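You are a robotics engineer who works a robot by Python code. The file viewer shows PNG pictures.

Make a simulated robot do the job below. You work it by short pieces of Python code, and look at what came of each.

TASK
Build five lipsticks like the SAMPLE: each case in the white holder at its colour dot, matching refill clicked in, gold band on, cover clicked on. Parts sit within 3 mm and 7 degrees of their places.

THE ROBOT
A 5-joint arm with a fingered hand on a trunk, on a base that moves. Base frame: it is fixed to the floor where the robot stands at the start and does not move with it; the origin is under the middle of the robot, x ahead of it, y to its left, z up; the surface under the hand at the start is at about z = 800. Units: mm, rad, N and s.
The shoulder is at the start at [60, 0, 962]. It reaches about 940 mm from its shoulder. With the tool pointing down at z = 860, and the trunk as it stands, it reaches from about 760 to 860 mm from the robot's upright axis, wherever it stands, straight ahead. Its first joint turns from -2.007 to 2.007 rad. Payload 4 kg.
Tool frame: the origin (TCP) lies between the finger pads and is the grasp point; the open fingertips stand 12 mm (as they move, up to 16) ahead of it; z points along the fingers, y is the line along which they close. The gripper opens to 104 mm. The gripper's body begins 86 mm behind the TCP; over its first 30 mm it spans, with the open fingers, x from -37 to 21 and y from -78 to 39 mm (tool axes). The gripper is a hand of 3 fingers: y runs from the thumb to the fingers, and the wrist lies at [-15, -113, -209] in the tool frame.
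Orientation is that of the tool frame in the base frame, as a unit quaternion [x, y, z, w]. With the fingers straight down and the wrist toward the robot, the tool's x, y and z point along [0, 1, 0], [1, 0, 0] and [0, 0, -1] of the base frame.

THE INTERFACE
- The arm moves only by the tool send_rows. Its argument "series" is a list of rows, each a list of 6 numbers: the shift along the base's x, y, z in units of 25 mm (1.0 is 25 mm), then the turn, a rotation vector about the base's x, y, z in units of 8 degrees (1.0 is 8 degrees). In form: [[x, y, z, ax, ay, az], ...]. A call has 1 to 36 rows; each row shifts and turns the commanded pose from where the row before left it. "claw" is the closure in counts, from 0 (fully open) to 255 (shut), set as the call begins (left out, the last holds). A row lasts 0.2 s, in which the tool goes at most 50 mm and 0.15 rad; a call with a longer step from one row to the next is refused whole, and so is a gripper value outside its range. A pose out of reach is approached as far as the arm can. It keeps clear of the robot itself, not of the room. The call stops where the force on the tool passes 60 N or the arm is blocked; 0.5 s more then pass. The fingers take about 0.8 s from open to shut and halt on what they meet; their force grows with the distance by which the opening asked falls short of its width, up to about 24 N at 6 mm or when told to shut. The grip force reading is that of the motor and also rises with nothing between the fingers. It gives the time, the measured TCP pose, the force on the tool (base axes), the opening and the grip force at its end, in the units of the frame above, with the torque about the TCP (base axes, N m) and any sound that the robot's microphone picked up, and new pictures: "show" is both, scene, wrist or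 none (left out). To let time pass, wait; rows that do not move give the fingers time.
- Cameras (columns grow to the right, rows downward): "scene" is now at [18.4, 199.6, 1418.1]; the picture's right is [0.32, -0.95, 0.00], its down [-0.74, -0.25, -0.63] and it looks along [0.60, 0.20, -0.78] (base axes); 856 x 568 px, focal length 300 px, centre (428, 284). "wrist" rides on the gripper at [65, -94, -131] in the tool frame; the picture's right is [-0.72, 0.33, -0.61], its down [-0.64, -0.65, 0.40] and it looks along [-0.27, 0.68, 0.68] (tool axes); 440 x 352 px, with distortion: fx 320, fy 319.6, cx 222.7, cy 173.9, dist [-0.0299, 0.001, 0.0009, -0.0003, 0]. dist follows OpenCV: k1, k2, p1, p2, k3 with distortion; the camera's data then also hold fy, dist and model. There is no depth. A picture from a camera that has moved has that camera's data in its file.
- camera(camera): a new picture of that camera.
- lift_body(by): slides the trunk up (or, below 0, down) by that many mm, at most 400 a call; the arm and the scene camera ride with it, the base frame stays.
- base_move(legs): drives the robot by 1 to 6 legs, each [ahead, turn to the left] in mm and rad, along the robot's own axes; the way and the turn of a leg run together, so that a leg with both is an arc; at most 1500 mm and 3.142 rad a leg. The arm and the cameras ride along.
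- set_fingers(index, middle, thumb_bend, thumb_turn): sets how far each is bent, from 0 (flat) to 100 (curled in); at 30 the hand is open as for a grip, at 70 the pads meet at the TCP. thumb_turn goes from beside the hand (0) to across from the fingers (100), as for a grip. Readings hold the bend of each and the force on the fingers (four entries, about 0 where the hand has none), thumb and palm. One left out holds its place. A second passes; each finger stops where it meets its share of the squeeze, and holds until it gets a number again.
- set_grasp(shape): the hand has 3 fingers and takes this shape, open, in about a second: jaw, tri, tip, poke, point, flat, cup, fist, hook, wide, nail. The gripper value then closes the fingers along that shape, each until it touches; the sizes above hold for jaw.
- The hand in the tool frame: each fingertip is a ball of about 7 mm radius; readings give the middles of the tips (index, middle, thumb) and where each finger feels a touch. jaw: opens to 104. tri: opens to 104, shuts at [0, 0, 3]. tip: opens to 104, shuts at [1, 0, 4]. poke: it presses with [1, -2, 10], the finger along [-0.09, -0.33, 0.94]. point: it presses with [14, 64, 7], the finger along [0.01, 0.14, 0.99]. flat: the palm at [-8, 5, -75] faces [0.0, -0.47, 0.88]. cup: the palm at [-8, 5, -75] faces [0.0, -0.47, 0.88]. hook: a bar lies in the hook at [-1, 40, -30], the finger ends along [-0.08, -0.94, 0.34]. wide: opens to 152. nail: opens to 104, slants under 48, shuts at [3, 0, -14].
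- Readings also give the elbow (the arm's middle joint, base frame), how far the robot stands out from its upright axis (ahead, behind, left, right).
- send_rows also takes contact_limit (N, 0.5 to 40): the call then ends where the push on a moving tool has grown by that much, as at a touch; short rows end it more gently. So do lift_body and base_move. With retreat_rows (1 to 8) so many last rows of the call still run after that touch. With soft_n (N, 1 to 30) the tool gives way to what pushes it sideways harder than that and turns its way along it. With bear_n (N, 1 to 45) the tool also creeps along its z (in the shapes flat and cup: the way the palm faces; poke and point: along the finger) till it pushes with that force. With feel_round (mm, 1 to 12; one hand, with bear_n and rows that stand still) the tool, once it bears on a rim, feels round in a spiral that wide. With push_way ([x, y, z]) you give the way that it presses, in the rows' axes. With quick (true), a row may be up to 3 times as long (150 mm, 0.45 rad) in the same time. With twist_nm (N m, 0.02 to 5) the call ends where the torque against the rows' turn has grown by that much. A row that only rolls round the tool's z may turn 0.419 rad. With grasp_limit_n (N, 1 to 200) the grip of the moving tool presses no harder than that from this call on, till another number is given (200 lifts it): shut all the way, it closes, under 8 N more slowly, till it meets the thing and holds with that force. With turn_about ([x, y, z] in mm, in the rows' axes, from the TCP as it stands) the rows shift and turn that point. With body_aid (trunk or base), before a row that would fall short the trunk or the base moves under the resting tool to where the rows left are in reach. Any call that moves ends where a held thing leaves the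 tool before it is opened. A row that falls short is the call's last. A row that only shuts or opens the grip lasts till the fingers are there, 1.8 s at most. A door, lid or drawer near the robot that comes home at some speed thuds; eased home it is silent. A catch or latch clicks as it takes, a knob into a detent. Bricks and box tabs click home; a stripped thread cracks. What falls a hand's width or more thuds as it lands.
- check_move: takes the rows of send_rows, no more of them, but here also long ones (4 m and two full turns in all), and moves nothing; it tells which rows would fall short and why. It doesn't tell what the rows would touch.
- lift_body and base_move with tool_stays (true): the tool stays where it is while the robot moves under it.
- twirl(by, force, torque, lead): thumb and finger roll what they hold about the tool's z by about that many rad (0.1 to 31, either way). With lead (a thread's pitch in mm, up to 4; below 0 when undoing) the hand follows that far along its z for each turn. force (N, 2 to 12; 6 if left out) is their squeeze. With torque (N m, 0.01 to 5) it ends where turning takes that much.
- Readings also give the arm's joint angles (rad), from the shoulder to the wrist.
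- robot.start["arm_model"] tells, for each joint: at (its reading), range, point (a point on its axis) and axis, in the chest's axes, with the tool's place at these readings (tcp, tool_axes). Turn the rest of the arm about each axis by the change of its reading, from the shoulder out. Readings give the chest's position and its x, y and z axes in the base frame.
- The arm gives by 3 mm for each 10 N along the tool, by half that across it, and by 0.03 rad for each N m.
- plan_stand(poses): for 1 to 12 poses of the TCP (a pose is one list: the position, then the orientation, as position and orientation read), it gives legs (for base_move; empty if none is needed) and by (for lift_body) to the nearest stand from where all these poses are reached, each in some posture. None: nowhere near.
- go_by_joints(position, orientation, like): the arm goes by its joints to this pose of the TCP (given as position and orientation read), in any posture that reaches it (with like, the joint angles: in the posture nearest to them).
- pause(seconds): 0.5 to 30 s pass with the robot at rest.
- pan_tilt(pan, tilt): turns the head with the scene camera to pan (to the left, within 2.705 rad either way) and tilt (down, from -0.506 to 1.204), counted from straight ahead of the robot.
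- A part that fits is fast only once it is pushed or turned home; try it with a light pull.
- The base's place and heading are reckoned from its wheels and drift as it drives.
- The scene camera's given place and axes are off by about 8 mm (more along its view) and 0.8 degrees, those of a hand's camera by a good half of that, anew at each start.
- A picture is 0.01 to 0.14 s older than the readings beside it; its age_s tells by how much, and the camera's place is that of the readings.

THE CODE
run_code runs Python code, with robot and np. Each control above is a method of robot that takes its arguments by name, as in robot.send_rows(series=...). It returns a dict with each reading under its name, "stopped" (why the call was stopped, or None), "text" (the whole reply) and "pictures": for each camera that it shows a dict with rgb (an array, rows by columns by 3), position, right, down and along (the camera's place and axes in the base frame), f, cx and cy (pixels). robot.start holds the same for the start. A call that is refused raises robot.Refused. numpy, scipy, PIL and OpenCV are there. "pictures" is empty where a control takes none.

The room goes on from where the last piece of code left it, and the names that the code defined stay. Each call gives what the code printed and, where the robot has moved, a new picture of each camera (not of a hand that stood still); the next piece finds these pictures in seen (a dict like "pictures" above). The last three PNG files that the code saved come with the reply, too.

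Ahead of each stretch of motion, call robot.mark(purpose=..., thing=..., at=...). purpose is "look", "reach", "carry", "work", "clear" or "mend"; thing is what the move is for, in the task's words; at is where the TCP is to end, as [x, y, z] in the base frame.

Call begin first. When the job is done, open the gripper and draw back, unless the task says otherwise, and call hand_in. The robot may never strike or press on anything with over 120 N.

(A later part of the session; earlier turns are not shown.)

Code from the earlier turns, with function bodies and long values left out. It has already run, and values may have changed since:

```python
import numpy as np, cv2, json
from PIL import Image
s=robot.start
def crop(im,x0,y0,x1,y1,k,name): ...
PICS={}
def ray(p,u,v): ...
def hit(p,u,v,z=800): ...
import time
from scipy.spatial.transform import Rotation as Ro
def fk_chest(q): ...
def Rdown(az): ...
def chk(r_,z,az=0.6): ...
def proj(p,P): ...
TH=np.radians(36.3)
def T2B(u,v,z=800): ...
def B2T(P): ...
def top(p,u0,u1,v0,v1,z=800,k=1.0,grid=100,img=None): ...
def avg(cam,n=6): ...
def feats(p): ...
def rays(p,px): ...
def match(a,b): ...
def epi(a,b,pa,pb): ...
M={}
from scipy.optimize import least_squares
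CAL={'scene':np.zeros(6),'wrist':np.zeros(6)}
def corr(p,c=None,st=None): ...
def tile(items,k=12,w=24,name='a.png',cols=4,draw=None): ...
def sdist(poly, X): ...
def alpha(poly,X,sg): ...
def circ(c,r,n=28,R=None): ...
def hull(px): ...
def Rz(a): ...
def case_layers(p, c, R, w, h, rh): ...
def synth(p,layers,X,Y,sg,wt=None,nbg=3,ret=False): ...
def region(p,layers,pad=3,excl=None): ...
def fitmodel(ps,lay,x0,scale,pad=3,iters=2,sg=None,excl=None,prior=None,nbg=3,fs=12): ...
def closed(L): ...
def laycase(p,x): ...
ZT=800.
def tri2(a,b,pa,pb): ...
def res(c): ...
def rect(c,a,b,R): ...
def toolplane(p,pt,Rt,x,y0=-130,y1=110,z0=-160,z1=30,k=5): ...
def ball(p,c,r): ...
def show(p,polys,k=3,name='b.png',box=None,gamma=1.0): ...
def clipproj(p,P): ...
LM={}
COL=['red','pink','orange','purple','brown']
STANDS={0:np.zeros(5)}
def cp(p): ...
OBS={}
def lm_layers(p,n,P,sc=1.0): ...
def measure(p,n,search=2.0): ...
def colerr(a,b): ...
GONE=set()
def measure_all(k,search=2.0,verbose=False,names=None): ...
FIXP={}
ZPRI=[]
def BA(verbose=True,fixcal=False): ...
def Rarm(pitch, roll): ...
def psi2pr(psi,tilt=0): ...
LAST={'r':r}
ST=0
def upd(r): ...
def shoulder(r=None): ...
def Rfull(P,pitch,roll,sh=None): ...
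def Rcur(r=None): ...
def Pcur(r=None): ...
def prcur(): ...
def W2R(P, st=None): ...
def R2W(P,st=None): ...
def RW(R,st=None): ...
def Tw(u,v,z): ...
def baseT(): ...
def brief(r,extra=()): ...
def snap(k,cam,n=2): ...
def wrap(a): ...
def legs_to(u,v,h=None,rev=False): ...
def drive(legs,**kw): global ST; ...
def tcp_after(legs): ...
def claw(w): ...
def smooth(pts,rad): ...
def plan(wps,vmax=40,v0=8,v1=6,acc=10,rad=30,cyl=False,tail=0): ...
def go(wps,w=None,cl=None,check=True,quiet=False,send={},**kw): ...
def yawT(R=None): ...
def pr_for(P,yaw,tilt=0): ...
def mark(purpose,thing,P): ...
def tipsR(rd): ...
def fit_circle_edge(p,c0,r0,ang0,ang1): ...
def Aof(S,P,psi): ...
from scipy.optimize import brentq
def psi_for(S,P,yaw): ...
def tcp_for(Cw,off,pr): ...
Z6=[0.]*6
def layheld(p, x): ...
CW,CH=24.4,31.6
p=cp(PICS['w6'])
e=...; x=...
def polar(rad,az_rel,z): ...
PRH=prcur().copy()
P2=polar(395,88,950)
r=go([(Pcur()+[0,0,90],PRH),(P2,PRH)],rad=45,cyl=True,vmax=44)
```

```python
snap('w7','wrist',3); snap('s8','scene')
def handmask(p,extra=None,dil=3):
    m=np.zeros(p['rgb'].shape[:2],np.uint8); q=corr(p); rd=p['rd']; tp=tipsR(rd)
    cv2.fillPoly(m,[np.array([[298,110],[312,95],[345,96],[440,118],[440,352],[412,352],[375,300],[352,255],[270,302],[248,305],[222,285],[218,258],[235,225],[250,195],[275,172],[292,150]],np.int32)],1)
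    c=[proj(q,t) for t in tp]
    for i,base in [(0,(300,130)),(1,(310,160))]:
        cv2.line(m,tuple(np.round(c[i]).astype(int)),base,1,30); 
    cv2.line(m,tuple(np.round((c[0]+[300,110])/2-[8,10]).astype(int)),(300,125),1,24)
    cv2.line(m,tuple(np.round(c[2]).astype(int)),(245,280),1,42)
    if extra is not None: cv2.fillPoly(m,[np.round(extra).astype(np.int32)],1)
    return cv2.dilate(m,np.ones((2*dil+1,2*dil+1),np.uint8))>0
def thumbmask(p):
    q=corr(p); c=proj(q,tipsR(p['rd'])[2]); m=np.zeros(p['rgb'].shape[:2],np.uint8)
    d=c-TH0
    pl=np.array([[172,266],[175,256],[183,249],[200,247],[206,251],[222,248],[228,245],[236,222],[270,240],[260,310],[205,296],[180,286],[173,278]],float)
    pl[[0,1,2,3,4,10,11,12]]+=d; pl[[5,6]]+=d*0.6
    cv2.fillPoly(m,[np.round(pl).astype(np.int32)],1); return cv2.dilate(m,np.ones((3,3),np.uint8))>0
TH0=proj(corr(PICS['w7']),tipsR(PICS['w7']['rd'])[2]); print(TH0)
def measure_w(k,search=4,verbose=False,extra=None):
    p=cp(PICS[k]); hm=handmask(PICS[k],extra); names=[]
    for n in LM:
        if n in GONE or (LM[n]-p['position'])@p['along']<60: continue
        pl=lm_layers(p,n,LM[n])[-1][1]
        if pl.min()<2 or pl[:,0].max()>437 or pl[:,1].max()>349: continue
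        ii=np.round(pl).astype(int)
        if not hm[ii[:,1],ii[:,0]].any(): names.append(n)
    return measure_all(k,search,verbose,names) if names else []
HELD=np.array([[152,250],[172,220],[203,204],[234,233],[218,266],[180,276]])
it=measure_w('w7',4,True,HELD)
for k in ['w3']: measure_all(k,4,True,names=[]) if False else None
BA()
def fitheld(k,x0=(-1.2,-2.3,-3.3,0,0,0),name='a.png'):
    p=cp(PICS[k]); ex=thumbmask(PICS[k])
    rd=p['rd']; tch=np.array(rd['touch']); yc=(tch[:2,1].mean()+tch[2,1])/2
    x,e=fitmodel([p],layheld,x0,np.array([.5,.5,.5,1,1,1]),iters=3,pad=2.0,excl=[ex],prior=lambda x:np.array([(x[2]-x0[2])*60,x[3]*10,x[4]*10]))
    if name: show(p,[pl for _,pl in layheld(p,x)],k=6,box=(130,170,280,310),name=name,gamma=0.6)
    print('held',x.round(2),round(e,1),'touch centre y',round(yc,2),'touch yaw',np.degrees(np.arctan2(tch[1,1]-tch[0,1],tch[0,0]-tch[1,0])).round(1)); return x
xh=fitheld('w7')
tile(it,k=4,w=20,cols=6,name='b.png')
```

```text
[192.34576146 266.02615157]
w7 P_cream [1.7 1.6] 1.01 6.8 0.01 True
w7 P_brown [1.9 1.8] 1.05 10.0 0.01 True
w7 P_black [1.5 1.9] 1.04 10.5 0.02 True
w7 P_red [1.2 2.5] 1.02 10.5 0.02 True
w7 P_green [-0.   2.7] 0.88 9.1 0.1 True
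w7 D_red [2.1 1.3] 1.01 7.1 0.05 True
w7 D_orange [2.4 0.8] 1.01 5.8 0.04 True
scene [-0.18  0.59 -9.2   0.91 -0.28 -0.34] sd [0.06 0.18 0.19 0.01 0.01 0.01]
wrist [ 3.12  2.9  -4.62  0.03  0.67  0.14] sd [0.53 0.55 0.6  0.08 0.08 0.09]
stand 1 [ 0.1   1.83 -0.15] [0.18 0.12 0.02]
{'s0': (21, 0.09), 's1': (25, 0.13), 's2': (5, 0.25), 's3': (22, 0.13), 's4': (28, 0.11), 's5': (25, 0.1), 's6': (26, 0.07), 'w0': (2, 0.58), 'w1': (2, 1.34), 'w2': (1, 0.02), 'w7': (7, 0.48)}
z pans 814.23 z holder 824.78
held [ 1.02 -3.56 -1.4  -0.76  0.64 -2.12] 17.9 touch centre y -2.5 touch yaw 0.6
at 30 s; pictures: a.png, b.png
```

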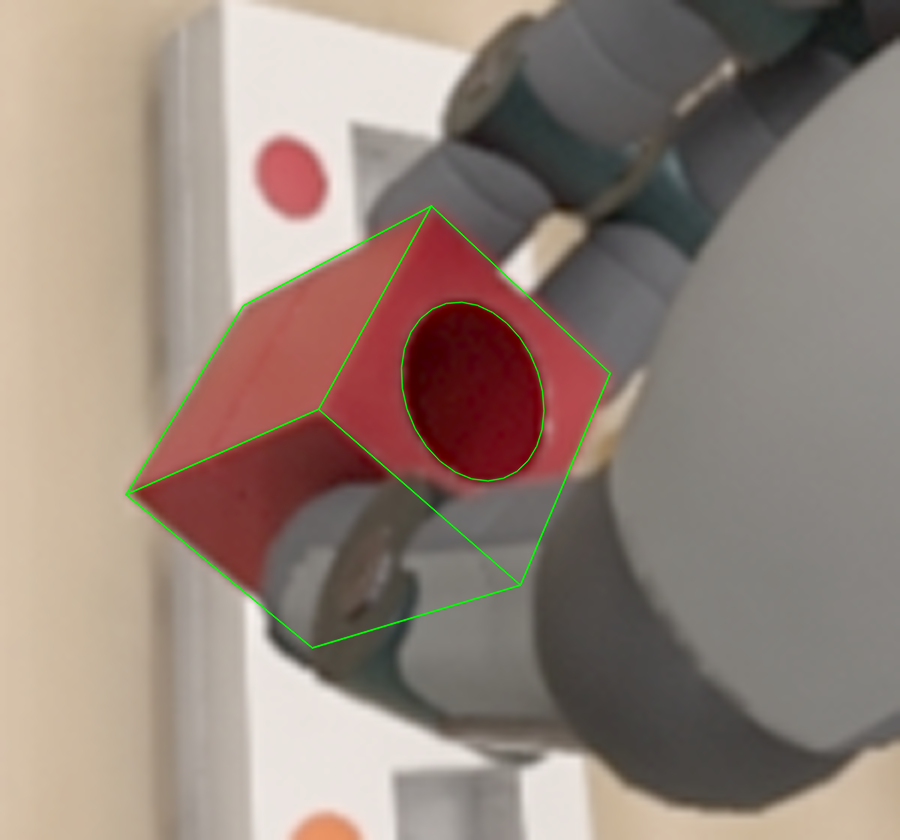

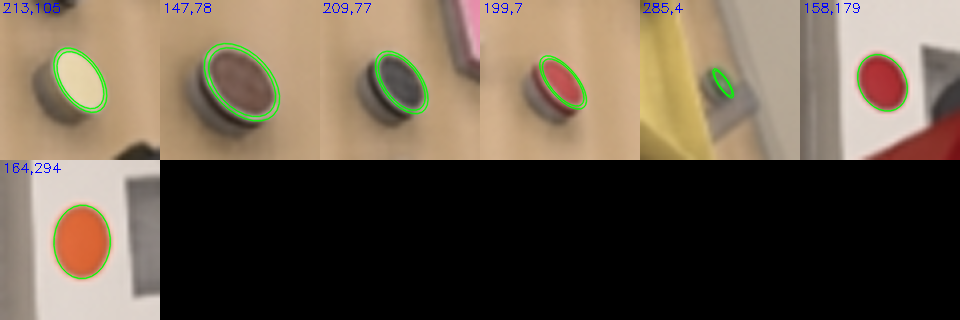

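```python
for k in ['w1','w2','w3','w5','w6','w7']:
    p=PICS[k]; rd=p['rd']; R=Rcur(rd); P=Pcur(rd)
    Rc=np.stack([p['right'],p['down'],p['along']],1)
    pf,Rf=fk_chest(rd['joint angles']); ax=np.array(rd['chest axes']).T
    pf=np.array(rd['chest position'])+ax@pf; Rf=ax@Rf
    print(k,((p['position']-P)@R).round(2),np.degrees(Ro.from_matrix(R.T@Rc).as_rotvec()).round(2),'fk-meas',(B2T(pf)-B2T(P)).round(1),np.degrees(Ro.from_matrix(Rf@R.T).as_rotvec()).round(2))
for k in ['s5','s6','s7','s8']: print(k,PICS[k]['position'],PICS[k]['along'],PICS[k]['right'])
measure_all('s7',2); measure_all('s8',2)
for k in ['s5','s6','s7','s8']:
    p=cp(PICS[k]); print(k,np.median([m['px']-proj(p,LM[n]) for (kk,n),m in OBS.items() if kk==k],0).round(2),np.median([m['px']-OBS['s5',n]['px'] for (kk,n),m in OBS.items() if kk==k and ('s5',n) in OBS],0).round(2))
```

```text
w1 [  65.88  -92.79 -131.2 ] [-38.69  47.91 134.59] fk-meas [-0.1 -0.3  0.7] [ 0.13  0.11 -0.08]
w2 [  66.21  -94.36 -131.62] [-38.57  48.02 134.27] fk-meas [-1.   0.2  1. ] [ 0.11  0.06 -0.  ]
w3 [  64.8   -91.47 -131.59] [-38.78  47.79 134.46] fk-meas [-0.3  0.1  1.1] [ 0.06  0.07 -0.02]
w5 [  63.62  -91.97 -130.12] [-38.69  47.93 134.5 ] fk-meas [-0.6 -1.4  0.8] [ 0.02  0.11 -0.02]
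w6 [  63.76  -91.98 -130.03] [-38.68  47.92 134.5 ] fk-meas [-0.6 -1.4  0.8] [ 0.02  0.11 -0.02]
w7 [  66.24  -93.44 -129.83] [-38.8   47.98 134.36] fk-meas [-1.6  0.2 -0.6] [ 0.22  0.07 -0.01]
s5 [  34.2  314.4 1395.8] [ 0.207   0.2976 -0.932 ] [ 8.212e-01 -5.706e-01  2.000e-04]
s6 [  34.1  314.2 1395.8] [ 0.2066  0.2979 -0.932 ] [ 0.8217 -0.5699  0.    ]
s7 [  34.   314.3 1395.8] [ 0.2066  0.2978 -0.932 ] [ 8.217e-01 -5.699e-01  1.000e-04]
s8 [  34.   314.2 1395.8] [ 0.2067  0.2979 -0.932 ] [ 8.217e-01 -5.699e-01  1.000e-04]
s5 [-0.05  0.05] [0. 0.]
s6 [0.02 0.02] [ 0.26 -0.08]
s7 [-0.03  0.02] [ 0.23 -0.1 ]
s8 [0.04 0.04] [ 0.35 -0.15]
at 30 s; pictures: none, as the robot has not moved
```

```python
def cmd_pos(n=5):
    acc=[]
    for i in range(n):
        d=(i-(n-1)/2)/n
        c=robot.check_move(series=[[d/25,d/25,d/25,0,0,0]])
        acc.append(np.array(c['fingertips at the last pose, as now bent (base frame)'])-d)
    t=np.mean(acc,0)-np.array(LAST['r']['fingertips'])@Rcur().T
    return t
t0=time.time(); t=cmd_pos(); print(time.time()-t0)
print((t-Pcur()).round(2), (t-P2).round(2))
def fkpose(rd):
    pf,Rf=fk_chest(rd['joint angles']); ax=np.array(rd['chest axes']).T
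    return np.array(rd['chest position'])+ax@pf, ax@Rf
print((fkpose(LAST['r'])[0]-Pcur()).round(2))
```

```text
0.36247754096984863
[[-0.56 -2.03 -2.62]
 [-0.99 -2.31 -3.05]
 [-0.76 -2.12 -2.89]] [[ 1.89 -2.14  0.38]
 [ 1.46 -2.42 -0.05]
 [ 1.69 -2.23  0.11]]
[-1.39 -0.77 -0.63]
at 30 s; pictures: scene, wrist
```

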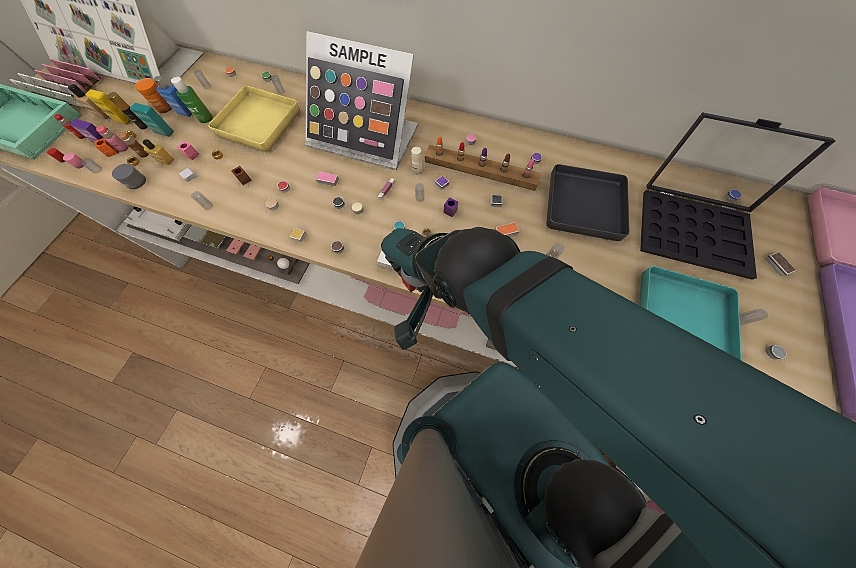

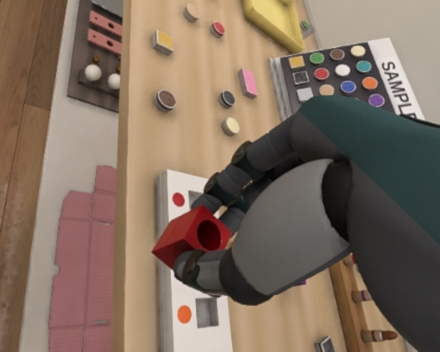

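```python
def ortho(R):
    U_,_,Vt=np.linalg.svd(R); return U_@Vt
WK=[k for k in PICS if k[0]=='w' and 'rd' in PICS[k]]
PICS['w0']['rd']={a:b for a,b in s.items() if a not in('pictures','text')}; PICS['w0']['st']=0
WK=[k for k in PICS if k[0]=='w']
CT=np.array([65.2,-93.2,-130.8])
CR=Ro.from_matrix([Rcur(PICS[k]['rd']).T@ortho(np.stack([PICS[k]['right'],PICS[k]['down'],PICS[k]['along']],1)) for k in WK]).mean().as_matrix()
def prepw(p):
    rd=p['rd']; pf,Rf=fkpose(rd); Rc=ortho(np.stack([p['right'],p['down'],p['along']],1))
    R=Ro.from_matrix([Rcur(rd),ortho(Rf),Rc@CR.T]).mean().as_matrix()
    p['tR']=R; p['tP']=0.3*Pcur(rd)+0.45*pf+0.25*(p['position']-R@CT); p['dp']=np.zeros(6)
for k in WK: prepw(PICS[k])
def toolpose(p,st=None,dp=None):
    dp=p['dp'] if dp is None else dp
    P=p['tP']+dp[:3]; R=Ro.from_rotvec(np.radians(dp[3:])).as_matrix()@p['tR']
    if st is not None:
        c0=np.array([*st[3:5],0]); Mz=Rz(np.radians(st[2])); P=Mz@(P-c0)+c0+[st[0],st[1],0]; R=Mz@R
    return P,R
def corr(p,c=None,st=None,dp=None):
    wr=p.get('dist') is not None
    if c is None: c=CAL['wrist' if wr else 'scene']
    if wr:
        P,Rt=toolpose(p,None,dp); t=P+Rt@CT; R=Rt@CR
    else:
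        R=ortho(np.stack([p['right'],p['down'],p['along']],1)); t=np.array(p['position'])
    t=t+R@c[:3]; R=R@Ro.from_rotvec(np.radians(c[3:6])).as_matrix()
    if st is not None:
        c0=np.array([*st[3:5],0]); Mz=Rz(np.radians(st[2])); t=Mz@(t-c0)+c0+[st[0],st[1],0]; R=Mz@R
    q=dict(p); q['position']=t; q['right'],q['down'],q['along']=R.T
    return q
def tcam(p,c=None):
    """wrist camera in the tool frame"""
    c=CAL['wrist'] if c is None else c
    q=dict(p); q['position']=CT+CR@c[:3]; q['right'],q['down'],q['along']=(CR@Ro.from_rotvec(np.radians(c[3:6])).as_matrix()).T; return q
def tw(p): return toolpose(p,STANDS[p['st']])
def snap(k,cam,n=2):
    p=avg(cam,n); p['st']=ST; p['rd']={a:b for a,b in LAST['r'].items() if a not in('pictures','text')}; PICS[k]=p
    if cam=='wrist': prepw(p)
    return p
TOOLP={}
for key in list(FIXP):
    k=key[0]
    if k[0]=='w':
        W_,px,sg=FIXP.pop(key); TOOLP[key]=(np.array(PICS[k]['rd']['fingertips'][key[1]]),px,sg)
def BA(verbose=True,fixcal=False,only=None):
    obs=[(k,n,m) for (k,n),m in OBS.items()]
    names=sorted({n for _,n,_ in obs}); ni={n:i for i,n in enumerate(names)}
    sts=sorted(x for x in STANDS if x!=0); si={x:i for i,x in enumerate(sts)}
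    pk=sorted({k for k,_,_ in obs}|{k for ab in M for k in ab}|{k for k,_ in FIXP})
    wk=[k for k in pk if PICS[k].get('dist') is not None]; wi={k:i for i,k in enumerate(wk)}
    o_w=12+3*len(sts); o_l=o_w+6*len(wk)
    x0=np.concatenate([CAL['scene'],CAL['wrist']]+[STANDS[x][:3] for x in sts]+[PICS[k]['dp'] for k in wk]+[LM[n] for n in names]); N=len(x0)
    byp={k:(np.array([ni[n] for kk,n,_ in obs if kk==k],int),np.array([m['px'] for kk,n,m in obs if kk==k]).reshape(-1,2),np.array([m.get('sg',(0.25 if n[0] in 'PS' else 0.12)*(1.4 if k in wi else 1)) for kk,n,m in obs if kk==k])) for k in pk}
    def idx(k):
        i=list(range(6,12)) if k in wi else list(range(6)); st=PICS[k]['st']
        if st in si: i+=list(range(12+3*si[st],15+3*si[st]))
        if k in wi: i+=list(range(o_w+6*wi[k],o_w+6*wi[k]+6))
        return i
    def cam(k,x,world=True):
        p=PICS[k]; st=STANDS[p['st']].copy()
        if p['st'] in si: st[:3]=x[12+3*si[p['st']]:15+3*si[p['st']]]
        return corr(p,x[6:12] if k in wi else x[:6],st if world else None,x[o_w+6*wi[k]:o_w+6*wi[k]+6] if k in wi else None)
    x=x0.copy()
    for itn in range(8):
        Hs=np.zeros((N,N)); g=np.zeros(N); rob=(2.0 if itn>1 else 20)
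        def add(r,J,ii,robust=True):
            w=1/(1+(r/rob)**2) if robust else np.ones(len(r)); ii=np.asarray(ii)
            Hs[np.ix_(ii,ii)]+=J.T@(J*w[:,None]); g[ii]+=J.T@(w*r)
        def addnum(f,ii,robust=True):
            r=f(x); J=np.zeros((len(r),len(ii)))
            for a,i in enumerate(ii):
                d=x.copy(); d[i]+=1e-3; J[:,a]=(f(d)-r)/1e-3
            add(r,J,ii,robust)
        L=x[o_l:].reshape(-1,3)
        for k in pk:
            ii,px,sg=byp[k]
            if not len(ii): continue
            c=cam(k,x); u=proj(c,L[ii]); r=((u-px)/sg[:,None]).ravel(); I=idx(k); J=np.zeros((len(r),len(I)+3*len(ii)))
            for a,i in enumerate(I):
                d=x.copy(); d[i]+=1e-3; J[:,a]=((proj(cam(k,d),L[ii])-u)/sg[:,None]).ravel()/1e-3
            for a in range(3):
                du=(proj(c,L[ii]+np.eye(3)[a]*1e-3)-u)/sg[:,None]/1e-3
                for j in range(len(ii)): J[2*j:2*j+2,len(I)+3*j+a]=du[j]
            add(r,J,I+[o_l+3*j+a for j in ii for a in range(3)])
        for (a,b),(pa,pb) in M.items(): addnum(lambda x_:epi(cam(a,x_),cam(b,x_),pa,pb)/0.8,sorted(set(idx(a)+idx(b))))
        for (k,n),(W_,px,sg) in FIXP.items(): addnum(lambda x_:(proj(cam(k,x_,False),W_)-px)/sg,idx(k))
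        for (k,n),(W_,px,sg) in TOOLP.items(): addnum(lambda x_:(proj(tcam(PICS[k],x_[6:12]),W_)-px)/sg,list(range(6,12)))
        for grp in ('P','DH'):
            ii=[o_l+3*ni[n]+2 for n in names if n[0] in grp]; J=(np.eye(len(ii))-1/len(ii))/0.15; add(J@x[ii],J,ii,False)
        ii=[o_l+3*ni[n]+2 for n in names if n[0]=='S']; J=(np.eye(len(ii))-1/len(ii))/0.3; add(J@x[ii],J,ii,False)
        for n,z,sg in ZPRI:
            if n in ni: i=o_l+3*ni[n]+2; add(np.array([(x[i]-z)/sg]),np.array([[1/sg]]),[i],False)
        sgp=np.concatenate([[7]*3,[.7]*3,[4]*3,[.45]*3,np.tile([150,150,8],len(sts)),np.tile([.45,.45,.45,.07,.07,.07],len(wk)),[30]*(N-o_l)])
        mu=np.zeros(N); mu[o_l:]=x0[o_l:]
        if fixcal: sgp[:12]=1e-3; mu[:12]=x0[:12]
        Hs[np.arange(N),np.arange(N)]+=1/sgp**2; g+=(x-mu)/sgp**2
        dx=-np.linalg.solve(Hs,g); x+=dx
        if itn>2 and abs(dx).max()<0.03: break
    sd=np.sqrt(np.diag(np.linalg.inv(Hs)))
    CAL['scene']=x[:6].copy(); CAL['wrist']=x[6:12].copy()
    for s_ in sts: STANDS[s_][:3]=x[12+3*si[s_]:15+3*si[s_]]
    for k in wk: PICS[k]['dp']=x[o_w+6*wi[k]:o_w+6*wi[k]+6].copy()
    for n in names: LM[n]=x[o_l+3*ni[n]:o_l+3*ni[n]+3].copy()
    if verbose:
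        print('scene',x[:6].round(2),'wrist',x[6:12].round(2),'sd',sd[6:12].round(2))
        s_=sts[-1]; print('stand',s_,STANDS[s_][:3].round(2),sd[12+3*si[s_]:15+3*si[s_]].round(2))
        print({k:(len(byp[k][0]),round(float(np.median(np.linalg.norm(proj(cam(k,x),x[o_l:].reshape(-1,3)[byp[k][0]])-byp[k][1],axis=1))),2))+((PICS[k]['dp'][:3].round(1).tolist(),) if k in wi else ()) for k in pk if len(byp[k][0]) and (PICS[k]['st']==ST or verbose==2)})
        print('z pans',np.mean([LM[n][2] for n in names if n[0]=='P']).round(2),'z holder',np.mean([LM[n][2] for n in names if n[0] in 'DH']).round(2),'z sockets',np.mean([LM[n][2] for n in names if n[0]=='S']).round(2))
ZPRI[:]=[('S_purple',831.7,1.5)]
OBS.pop(('w7','P_green'),None)
GONE.discard('S_red'); measure_all('w3',3,True,names=['S_red']); measure_all('w4',3,True,names=['S_red']); GONE.add('S_red'); OBS.pop(('s8','S_red'),None)
t0=time.time(); BA(2); print(time.time()-t0)
def tipsR(rd): return np.array(rd['fingertips'])@Rcur(rd).T+Pcur(rd)
def tippx(p): return proj(tcam(p),np.array(p['rd']['fingertips']))
TH0=tippx(PICS['w7'])[2]
def thumbmask(p):
    m=np.zeros(p['rgb'].shape[:2],np.uint8); d=tippx(p)[2]-TH0
    pl=np.array([[172,266],[175,256],[183,249],[200,247],[206,251],[222,248],[228,245],[236,222],[270,240],[260,310],[205,296],[180,286],[173,278]],float)
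    pl[[0,1,2,3,4,10,11,12]]+=d; pl[[5,6]]+=d*0.6
    cv2.fillPoly(m,[np.round(pl).astype(np.int32)],1); return cv2.dilate(m,np.ones((3,3),np.uint8))>0
def heldpose(p,x,tool=None):
    Pt,Rt=tool or tw(p); y=Rt[:,1]; R=Rz(np.arctan2(y[1],y[0]))@Ro.from_rotvec(np.radians(x[3:6])).as_matrix()
    return Pt+Rt@x[:3]-R[:,2]*CH,R
def layheld(p,x): return case_layers(p,*heldpose(p,x),CW,CH,8.1)
for k in ['w5','w6']:
    p=cp(PICS[k]); x,e=fitmodel([p],laycase,[903 if k=='w5' else 893.4,-7,-12 if k=='w5' else 0,24.3,31.8,8.2],np.array([1,1,3,1,1,.5]),iters=3,pad=2.5,excl=[thumbmask(PICS[k])]); Pt,Rt=tw(p)
    print(k,x.round(2),'top in tool',((T2B(x[0],x[1],800+x[4])-Pt)@Rt).round(2))
xh=fitheld('w7')
```

```text
w3 S_red [ 0.3 -1. ] 0.98 4.2 0.11 True
w4 S_red [-2.1  2.6] 0.99 3.5 0.17 True
scene [-0.09  0.54 -9.02  0.9  -0.27 -0.32] wrist [ 4.57  0.58 -5.77 -0.34  0.51  0.12] sd [0.62 0.6  0.88 0.11 0.12 0.1 ]
stand 1 [ 0.39  1.95 -0.13] [0.17 0.16 0.01]
{'s0': (21, 0.1), 's1': (25, 0.12), 's2': (5, 0.25), 's3': (22, 0.11), 's4': (28, 0.09), 's5': (25, 0.07), 's6': (26, 0.05), 's7': (25, 0.06), 's8': (16, 0.07), 'w0': (2, 0.18, [0.0, -0.1, 0.1]), 'w1': (2, 0.33, [0.3, -0.8, -0.2]), 'w2': (1, 0.18, [-0.2, 0.3, -0.1]), 'w3': (1, 0.25, [-0.2, -0.4, -0.3]), 'w4': (1, 0.44, [0.4, 0.6, 0.6]), 'w7': (6, 0.09, [-0.7, -0.3, -0.2])}
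z pans 813.51 z holder 823.75 z sockets 832.36
0.30559372901916504
w5 [902.16  -5.71 -12.15  25.2   31.22   8.18] top in tool [ 0.45  6.88 -2.78]
w6 [ 8.927e+02 -7.150e+00 -4.300e-01  2.495e+01  3.143e+01  8.480e+00] top in tool [-0.63 -2.62 -2.94]
held [ 0.48 -3.17 -4.06 -0.59  0.97 -2.41] 16.8 touch centre y -2.5 touch yaw 0.6
at 30 s; pictures: a.png
```

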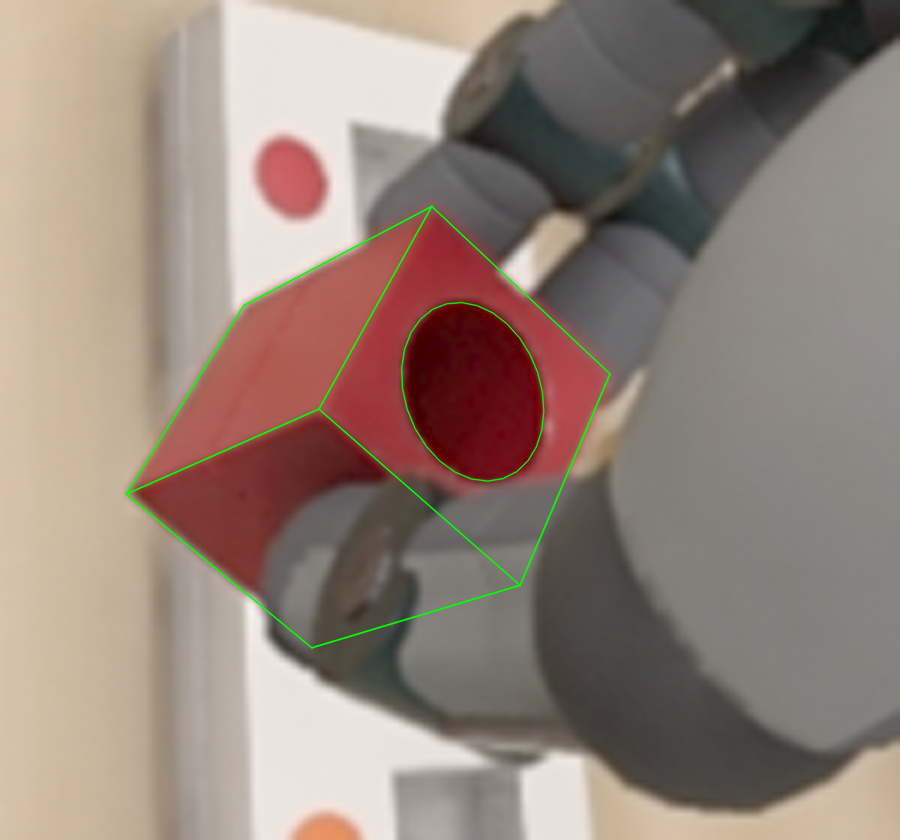

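```python
CW,CH=25.0,31.3
def stand_for(P,yaw,pr,us):
    def f(vs):
        R,A=Rfull(T2B(float(P[0]),float(P[1])),*pr,sh=T2B(float(us),float(vs))); y=R[:,1]
        return np.degrees(np.arctan2(y[1],y[0])-TH)-yaw
    return np.array([us,brentq(f,P[1]-1200,P[1]+1200)])
def legs_sh(S,h=None,rev=False):
    b=baseT(); hh=h if h is not None else b[2]
    for i in range(8):
        c=np.array(S)-60*np.array([np.cos(np.radians(hh)),np.sin(np.radians(hh))])
        if h is None: d=c-b[:2]; hh=np.degrees(np.arctan2(d[1],d[0]))+(180 if rev else 0)
    print('base to',c.round(0),round(wrap(hh),1)); return legs_to(c[0],c[1],h,rev)
HT={n:B2T(LM['H_'+n]) for n in COL}
YH=np.degrees(np.arctan2(HT['brown'][0]-HT['red'][0],HT['red'][1]-HT['brown'][1]))
S=stand_for(HT['red']+[2.5,0,0],YH+2.4,PRH,98); print(S,YH)
lg=legs_sh(S,None,True); print(lg,B2T(tcp_after(lg)))
mark('carry','red case',tcp_after(lg))
r=drive(lg)
```

```text
[ 98.         401.18759868] 0.4241027849214967
base to [ 95. 461.] -87.3
[[0.0, -0.9525459314989577], [-424.4580259773661, 0.0]] [490.53063046 403.03651244 953.03986   ]
t 35.4 stop None T [500.5 400.9 951.3] F [0.1, -0.2, -0.2] w 17.5 g 11.6 robot x, y, heading: [-192.2, 429.2, -0.901] stands out: [286.0, 286.0, 449.0, 326.0]
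   > touch: [[7.1, 11.0, 3.9], [-9.6, 10.4, 4.2], [-0.2, -15.1, 2.9]]
base [103.1 461.4 -88. ]
at 35 s; pictures: scene, wrist
```

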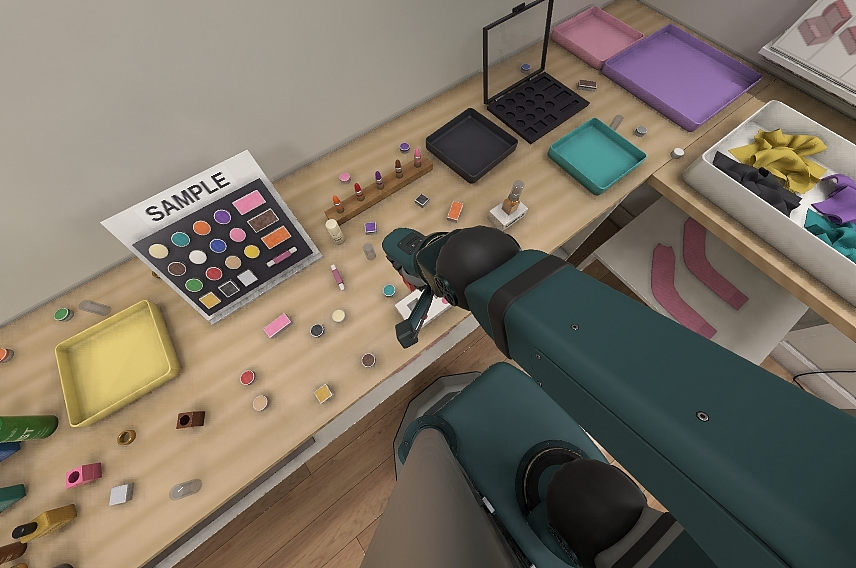

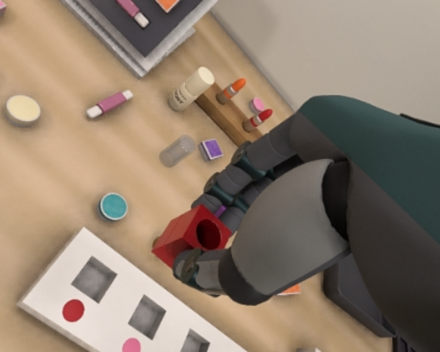

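```python
snap('w8','wrist',3); snap('s9','scene')
it=measure_all('s9',8); BA(False)
it=measure_all('s9',2); it+=measure_w('w8',6,True,HELD); BA()
print(baseT())
xh=fitheld('w8',(-0.6,-2.6,-3,0,0,-2))
crop(PICS['s9']['rgb'],30,200,230,360,7,'b.png')
print(B2T(hit(cp(PICS['s9']),155.5,273,805)))
tile(it,k=3,w=20,cols=10,name='c.png')
```

```text
w8 P_pink [-1.1 -0.3] 1.03 10.3 0.01 True
w8 P_teal [-1.6 -0.5] 1.03 6.4 0.01 True
w8 P_cream [-1.2 -0.9] 1.0 4.1 0.02 True
w8 D_red [-2.6 -2.7] 1.02 6.7 0.04 True
w8 H_red [-2.4 -2.2] 1.0 11.9 0.01 True
w8 H_pink [-2.7 -2.1] 1.0 13.5 0.01 True
scene [-0.1   0.49 -8.83  0.9  -0.27 -0.32] wrist [ 4.57  0.72 -5.88 -0.33  0.57  0.06] sd [0.54 0.53 0.69 0.09 0.1  0.08]
stand 2 [ 0.75  7.75 -1.02] [0.25 0.58 0.02]
{'s9': (14, 0.1), 'w8': (6, 0.12, [0.5, -0.8, 0.6])}
z pans 813.39 z holder 822.2 z sockets 831.82
[105.84204638 465.78443014 -88.85228517]
held [ 0.62 -3.43 -4.1  -1.55 -0.54 -3.82] 12.4 touch centre y -2.2 touch yaw -2.1
[898.53892306 811.44533618 805.        ]
at 35 s; pictures: a.png, b.png, c.png
```

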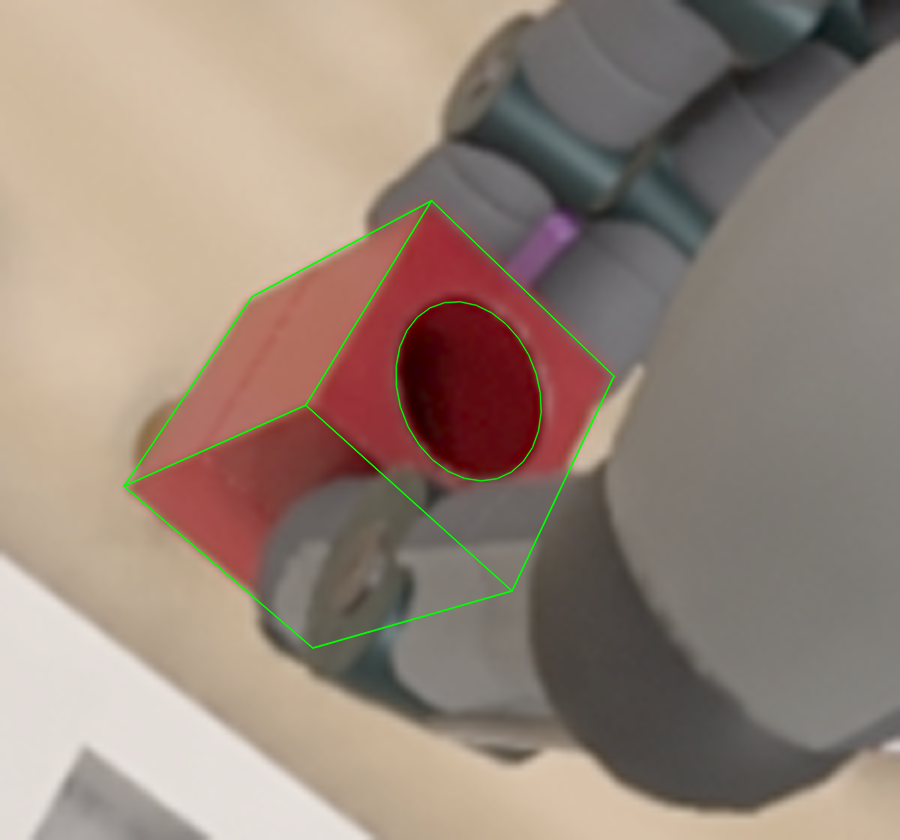

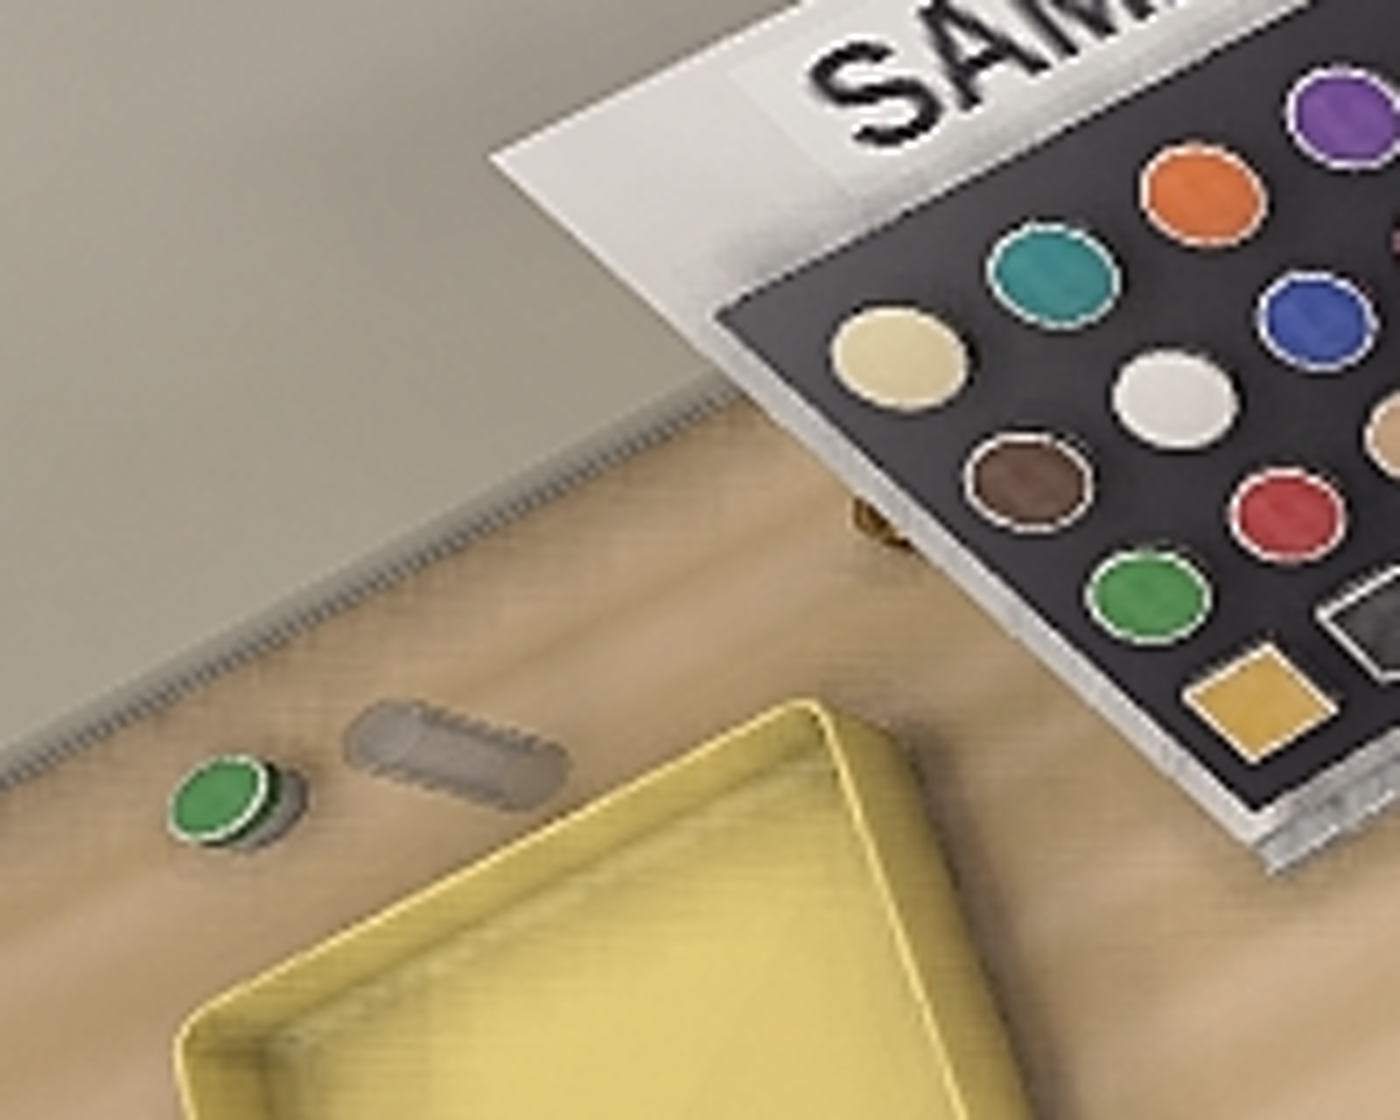

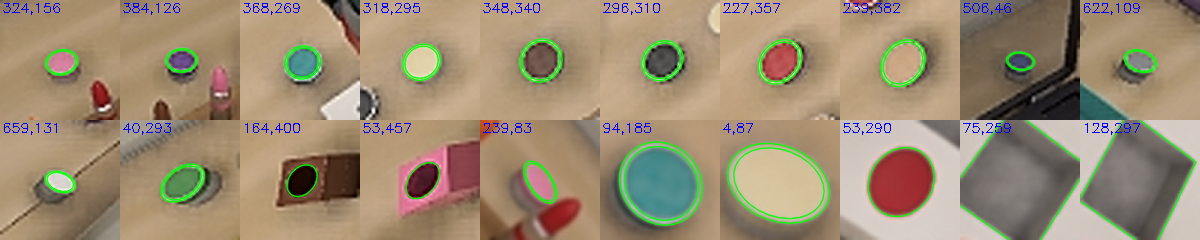

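```python
def seg(a,b,n=8,m=0.12):
    t=np.linspace(m,1-m,n)[:,None]; a=np.asarray(a); b=np.asarray(b); return a+(b-a)*t, np.tile((b-a)/np.linalg.norm(b-a),(n,1))
def arc(p,c,r,R=None,part='all',n=24):
    R=np.eye(3) if R is None else R
    d=(p['position']-c)@R; a0=np.arctan2(d[1],d[0])
    t=a0+{'all':np.linspace(0,2*np.pi,n,endpoint=False),'near':np.linspace(-1.35,1.35,n),'far':np.pi+np.linspace(-1.35,1.35,n)}[part]
    return c+np.stack([r*np.cos(t),r*np.sin(t),0*t],1)@R.T, np.stack([-np.sin(t),np.cos(t),0*t],1)@R.T
def sides(p,c,r,h0,h1,R=None,n=6,r1=None):
    R=np.eye(3) if R is None else R; d=(p['position']-c)@R; a0=np.arctan2(d[1],d[0]); b=np.arccos(min(0.99,r/np.hypot(d[0],d[1]))); r1=r if r1 is None else r1
    return [seg(c+R@[r*np.cos(a),r*np.sin(a),h0],c+R@[r1*np.cos(a),r1*np.sin(a),h1],n,0.08) for a in (a0+b,a0-b)]
def case_edges(p,c,R,w,h,rh,vis=None,n=8):
    sq=np.array([[1,1,0],[-1,1,0],[-1,-1,0],[1,-1,0]])*w/2
    B=c+sq@R.T; Tp=B+R[:,2]*h; E=[]
    if vis is None: vis=[((B[i]+B[(i+1)%4])/2-c)@(p['position']-(B[i]+B[(i+1)%4])/2)>0 for i in range(4)]
    for i in range(4):
        j=(i+1)%4; E.append(seg(Tp[i],Tp[j],n))
        if vis[i]: E.append(seg(B[i],B[j],n))
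        if vis[i] or vis[i-1]: E.append(seg(B[i],Tp[i],n))
    E.append(arc(p,c+R[:,2]*h,rh,R,n=20)); return E
def edge_pts(p,E):
    P=np.vstack([e[0] for e in E]); D=np.vstack([e[1] for e in E]); u=proj(p,P); t=proj(p,P+0.2*D)-u; t/=np.linalg.norm(t,axis=1,keepdims=True)+1e-12
    return u,np.stack([-t[:,1],t[:,0]],1),t
def find_edges(p,u,nrm,tan,rng,sg):
    if 'lin' not in p: p['lin']=p['rgb'].astype(np.float32)
    ss=np.arange(-rng-3*sg,rng+3*sg+.01,0.125); prof=0
    for o in (-0.7,0,0.7):
        X=(u[:,None,:]+ss[None,:,None]*nrm[:,None,:]+o*tan[:,None,:]).astype(np.float32)
        prof=prof+cv2.remap(p['lin'],X[...,0],X[...,1],cv2.INTER_CUBIC)/3
    from scipy.ndimage import gaussian_filter1d
    g=np.linalg.norm(gaussian_filter1d(prof,0.5*sg/0.125,axis=1,order=1),axis=2)/0.125
    gw=g*np.exp(-0.5*(ss/(rng*1.2))**2); gw[:,abs(ss)>rng]=0
    loc=np.zeros_like(g,bool); loc[:,1:-1]=(g[:,1:-1]>=g[:,:-2])&(g[:,1:-1]>=g[:,2:]); gw=gw*loc
    i=np.clip(gw.argmax(1),1,len(ss)-2); a=np.arange(len(u)); den=g[a,i-1]-2*g[a,i]+g[a,i+1]
    off=ss[i]+0.125*np.clip(0.5*(g[a,i-1]-g[a,i+1])/np.minimum(den,-1e-9),-1,1)
    return off,g[a,i]*(gw.max(1)>0)
def edgefit(ps,ef,x0,scale,excl=None,prior=None,rngs=(3,2,1.2,1.0),gmin=2.0,sig=0.25,ret=False):
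    x=np.array(x0,float); scale=np.asarray(scale,float)
    for rng in rngs:
        dat=[]
        for i,p in enumerate(ps):
            u,nrm,tan=edge_pts(p,ef(p,x)); off,g=find_edges(p,u,nrm,tan,rng,0.9 if p.get('dist') is not None else 0.6)
            H,W=p['rgb'].shape[:2]; ok=(g>gmin)&(u[:,0]>3)&(u[:,1]>3)&(u[:,0]<W-4)&(u[:,1]<H-4)
            if excl is not None and excl[i] is not None:
                ii=np.clip(np.round(u).astype(int),0,[W-1,H-1]); ok&=~excl[i][ii[:,1],ii[:,0]]
            dat.append((u+off[:,None]*nrm,nrm,ok*np.clip(g/8,0,1)))
        def f(d):
            xx=x+d*scale; r=[]
            for p,(q,nrm,w) in zip(ps,dat):
                E=ef(p,xx); u=proj(p,np.vstack([e[0] for e in E]))
                r.append(((u-q)*nrm).sum(1)*w/sig if len(u)==len(q) else np.full(len(q),30.))
            return np.concatenate(r)
        def fr(d):
            r=f(d); c=1.5 if rng<2.5 else 4; r=np.sign(r)*c*np.sqrt(np.log1p((r/c)**2))
            return r if prior is None else np.concatenate([r,np.ravel(prior(x+d*scale))])
        o=least_squares(fr,np.zeros(len(x)),jac=lambda d:np.stack([(fr(d+0.01*e)-fr(d-0.01*e))/0.02 for e in np.eye(len(x))],1),max_nfev=20,xtol=1e-4); r=f(o.x); x=x+o.x*scale
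    n=sum((w>0).sum() for _,_,w in dat); sd=np.sqrt(np.diag(np.linalg.pinv(o.jac.T@o.jac)))*scale
    EF['dat']=dat; EF['sd']=sd; EF['n']=int(n); EF['rms']=float(np.median(np.abs(r[r!=0]))*sig) if n else 9.
    return x
EF={}
def showfit(p,E,dat=None,k=6,box=None,name='a.png',gamma=0.7,half=None):
    u=[proj(p,e[0]) for e in E]
    if box is None:
        a=np.vstack(u); c=(a.min(0)+a.max(0))/2; h=half or max(np.ptp(a,axis=0))/2+12; H,W=p['rgb'].shape[:2]
        x0=int(np.clip(c[0]-h,0,W-2*int(h))); y0=int(np.clip(c[1]-h,0,H-2*int(h))); box=(x0,y0,x0+2*int(h),y0+2*int(h))
    c=show(p,[],k=k,box=box,name=None,gamma=gamma); f=lambda q:np.round(((np.asarray(q)-box[:2]+0.5)*k-0.5)*16).astype(np.int32)
    for q in u: cv2.polylines(c,[f(q)],False,(0,255,0),1,cv2.LINE_AA,4)
    if dat is not None:
        for q,w in zip(dat[0],dat[2]):
            if w>0: cv2.circle(c,tuple(int(a) for a in f(q)),24,(0,0,255),-1,cv2.LINE_AA,4)
    if name: Image.fromarray(c).save(name)
    return c
def touch_y(rd):
    t=np.array([a for a in rd['touch']],float); return (t[:2,1].mean()+t[2,1])/2
def fitheld(k,x0,yc=None,zc=None,name='a.png',free=False,ex=None):
    p=cp(PICS[k]); x0=np.r_[x0[:6],CW,CH]
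    def ef(p,x):
        Pt,Rt=tw(p); y=Rt[:,1]; R=Rz(np.arctan2(y[1],y[0]))@Ro.from_rotvec(np.radians(x[3:6])).as_matrix()
        return case_edges(p,Pt+Rt@x[:3]-R[:,2]*x[7],R,x[6],x[7],8.1,vis=[True,True,False,False])
    m=thumbmask(PICS[k]); m=m if ex is None else m|ex
    pr=lambda x:np.array([(x[1]-(x0[1] if yc is None else yc))/0.15,(x[2]-(x0[2] if zc is None else zc))/0.25,x[3]/2,x[4]/2,(x[6]-CW)/(1 if free else 0.05),(x[7]-CH)/(1 if free else 0.05)])
    x=edgefit([p],ef,x0,[.5,.5,.5,1,1,1,.3,.3],[m],pr)
    if name: showfit(p,ef(p,x),EF['dat'][0],name=name,k=8,half=55)
    print('held',x.round(2),'n',EF['n'],'rms',round(EF['rms'],2)); return x[:6]
for k in ['w6','w7','w8']: xh=fitheld(k,(-0.4,-2.5,-2.9,0,0,-3),free=True)
for k in ['w1','w2','w3','w4','w5']:
    p=cp(PICS[k]); x0=[938,-8.5,12,25,31.3,8.1] if k!='w5' else [902.2,-5.7,-12,25,31.3,8.1]
    vis=[True,True,False,False]
    x=edgefit([p],lambda p,x:case_edges(p,T2B(x[0],x[1],ZT),Rz(TH+np.radians(x[2])),x[3],x[4],x[5],vis),x0,[1,1,2,.5,.5,.3],[thumbmask(PICS[k])] if k=='w5' else None); print(k,x.round(2),EF['n'],round(EF['rms'],2))
```

```text
held [-0.6  -2.42 -3.17 -1.71 -0.84 -2.7  24.67 32.62] n 64 rms 0.09
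held [-0.44 -2.46 -3.15 -0.64 -0.35 -1.89 24.5  32.84] n 65 rms 0.09
held [ 0.22 -2.43 -3.19 -1.56 -0.41 -3.17 24.59 32.59] n 63 rms 0.13
w1 [938.79  -8.63  10.79  24.6   31.17   8.  ] 89 0.07
w2 [938.46  -8.78  10.97  24.68  31.3    8.23] 88 0.09
w3 [938.61  -8.62  10.87  24.63  31.43   8.28] 89 0.1
w4 [937.98  -8.56  13.64  24.74  31.64   8.31] 91 0.1
w5 [902.57  -5.83 -12.56  25.05  31.33   8.28] 78 0.14
at 35 s; pictures: a.png
```

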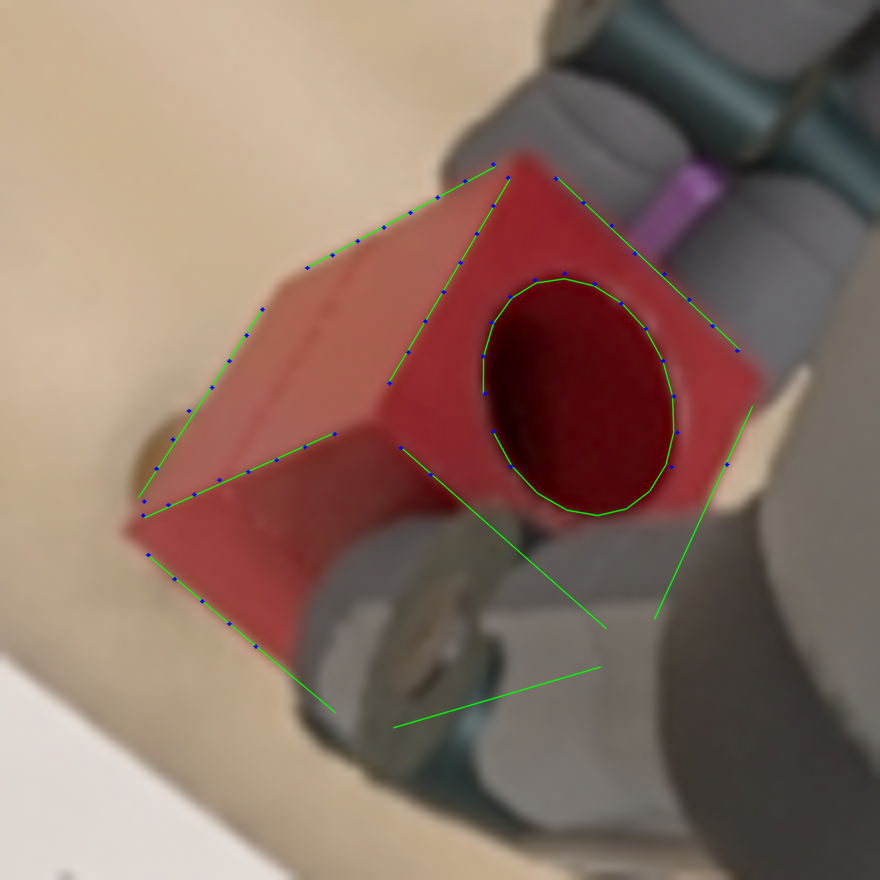

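```python
CW,CH=24.6,31.6
CMD={'R':None}
def cmd_pose():
    P=cmd_pos(4).mean(0)
    R=Ro.from_matrix([Rcur(),ortho(fkpose(LAST['r'])[1])]).mean().as_matrix()
    if CMD['R'] is not None and Ro.from_matrix(CMD['R']@R.T).magnitude()<0.02: R=CMD['R']
    return P,R
def pr_of(P,R): return least_squares(lambda x:Ro.from_matrix(Rfull(P,*x)[0].T@R).as_rotvec(),[0,0]).x
def plan(wps,vmax=40,v0=8,v1=6,acc=10,rad=30,cyl=False,tail=0,start=None):
    sh=shoulder(); P0,Rs0=start or cmd_pose(); pr0=pr_of(P0,Rs0)
    pts=[[*P0,*pr0]]
    for P,pr in wps: pts.append([*P,*(pts[-1][3:] if pr is None else pr)])
    pts=np.array(pts,float)
    if cyl:
        d=pts[:,:2]-sh[:2]; pts[:,0]=np.hypot(*d.T); pts[:,1]=np.unwrap(np.arctan2(d[:,1],d[:,0]))*600
    c=smooth(pts,rad); dn=[c[0]]
    for a,b in zip(c[:-1],c[1:]):
        n=max(1,int(np.linalg.norm((b-a)*[1,1,1,300,300])/4))
        dn+=[a+(b-a)*(j+1)/n for j in range(n)]
    c=np.array(dn)
    if cyl: c[:,0],c[:,1]=sh[0]+c[:,0]*np.cos(c[:,1]/600),sh[1]+c[:,0]*np.sin(c[:,1]/600)
    Rs=[Rfull(x[:3],x[3],x[4],sh)[0] for x in c]
    ds=[max(np.linalg.norm(c[i+1,:3]-c[i,:3]),Ro.from_matrix(Rs[i+1]@Rs[i].T).magnitude()*335)+1e-9 for i in range(len(c)-1)]
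    S=np.concatenate([[0],np.cumsum(ds)]); L=S[-1]
    for n in range(1,200):
        i=np.arange(n); v=np.minimum(np.minimum(v0+acc*i,v1+acc*(n-1-i)),vmax)
        if v.sum()>=L: break
    ss=np.cumsum(v)*L/v.sum(); rows=[]; Pp=P0; Rp=Rs0; PL['path']=[]
    for s_ in ss:
        x=np.array([np.interp(s_,S,c[:,j]) for j in range(5)]); R=Rfull(x[:3],x[3],x[4],sh)[0]
        rows.append([*((x[:3]-Pp)/25),*(np.degrees(Ro.from_matrix(R@Rp.T).as_rotvec())/8)]); Pp=x[:3]; Rp=R; PL['path'].append((Pp,Rp))
    rows+=[[0]*6]*tail; PL['R']=Rp; PL['P']=Pp
    return [[float(a) for a in r_] for r_ in rows]
PL={}; TRK=[]
def Pest(rd=None):
    rd=rd or LAST['r']; return 0.4*Pcur(rd)+0.6*fkpose(rd)[0]
def go(wps,w=None,cl=None,check=True,quiet=False,send={},**kw):
    rows=plan(wps,**kw)
    assert len(rows)<=36,len(rows)
    if check:
        c=robot.check_move(series=rows)
        if 'every row is in reach' not in c['text']: raise RuntimeError(c['text'])
    a=dict(series=rows,**send)
    if w is not None: a['claw']=claw(w)
    if cl is not None: a['claw']=cl
    r=upd(robot.send_rows(**a)); CMD['R']=PL['R'] if r['stopped'] is None else None; CMD['P']=PL['P']
    e=B2T(Pest()-wps[-1][0]); TRK.append((wps[-1][0]-shoulder(),Pest()-wps[-1][0],r['stopped']))
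    if not quiet:
        brief(r); print('   rows',len(rows),'err uvz',e.round(1),'pr',np.degrees(prcur()).round(2),'yaw',yawT().round(2))
    return r
def brief(r,extra=()):
    print('t',r['clock'],'stop',r['stopped'],'T',B2T(R2W(Pest(r))).round(1),'F',r.get('mean force',r['ft_force']),'w',r['gripper_width'],'g',r['finger_force'],*[f'{k}: {r.get(k)}' for k in extra])
    known=['clock','position','orientation','ft_force','moment','gripper_width','finger_force','shape','bend','finger forces','fingertips','joint angles','elbow','trunk travel','robot x','stands out','chest','head pan','joints allow','mean force']
    for l in r['text'].split('\n'):
        if not any(l.startswith(k) for k in known): print('   >',l)
def held_in_tool(k,x):
    p=PICS[k]; Pt,Rt=tw(p); c,R=heldpose(p,x); return (c-Pt)@Rt, Rt.T@R
def report_place(P,pr,hb,hR):
    R=RW(Rfull(P,*pr)[0])@hR; R=Rz(-TH)@R
    print('part yaw',np.degrees(np.arctan2(R[1,0],R[0,0])).round(2),'axis lean u,v deg',np.degrees(R[:2,2]).round(2))
xh=fitheld('w8',(0,-2.4,-2.9,0,0,-3),name=None); hb,hR=held_in_tool('w8',xh); print(hb)
G=tcp_for(LM['H_red']+[0,0,6],hb,PRH); report_place(G,PRH,hb,hR)
mark('carry','red case',G-[0,0,20])
r=go([(G,PRH)],vmax=30,v1=4)
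```

```text
held [ 0.27 -2.46 -3.26 -1.19  0.54 -3.18 24.63 31.62] n 63 rms 0.16
[ 1.38653537 -2.76101734 28.32029145]
part yaw -0.95 axis lean u,v deg [0.56 1.23]
t 36.9 stop None T [491.9 403.9 855.9] F [-0.2, 0.1, -0.1] w 17.5 g 12.0
   > touch: [[6.3, 10.3, 4.0], [-10.9, 9.9, 4.3], [-1.2, -15.2, 3.0]]
   rows 6 err uvz [-1.1  0.2 -0.7] pr [ 0.2  -5.05] yaw 1.97
at 37 s; pictures: scene, wrist
```

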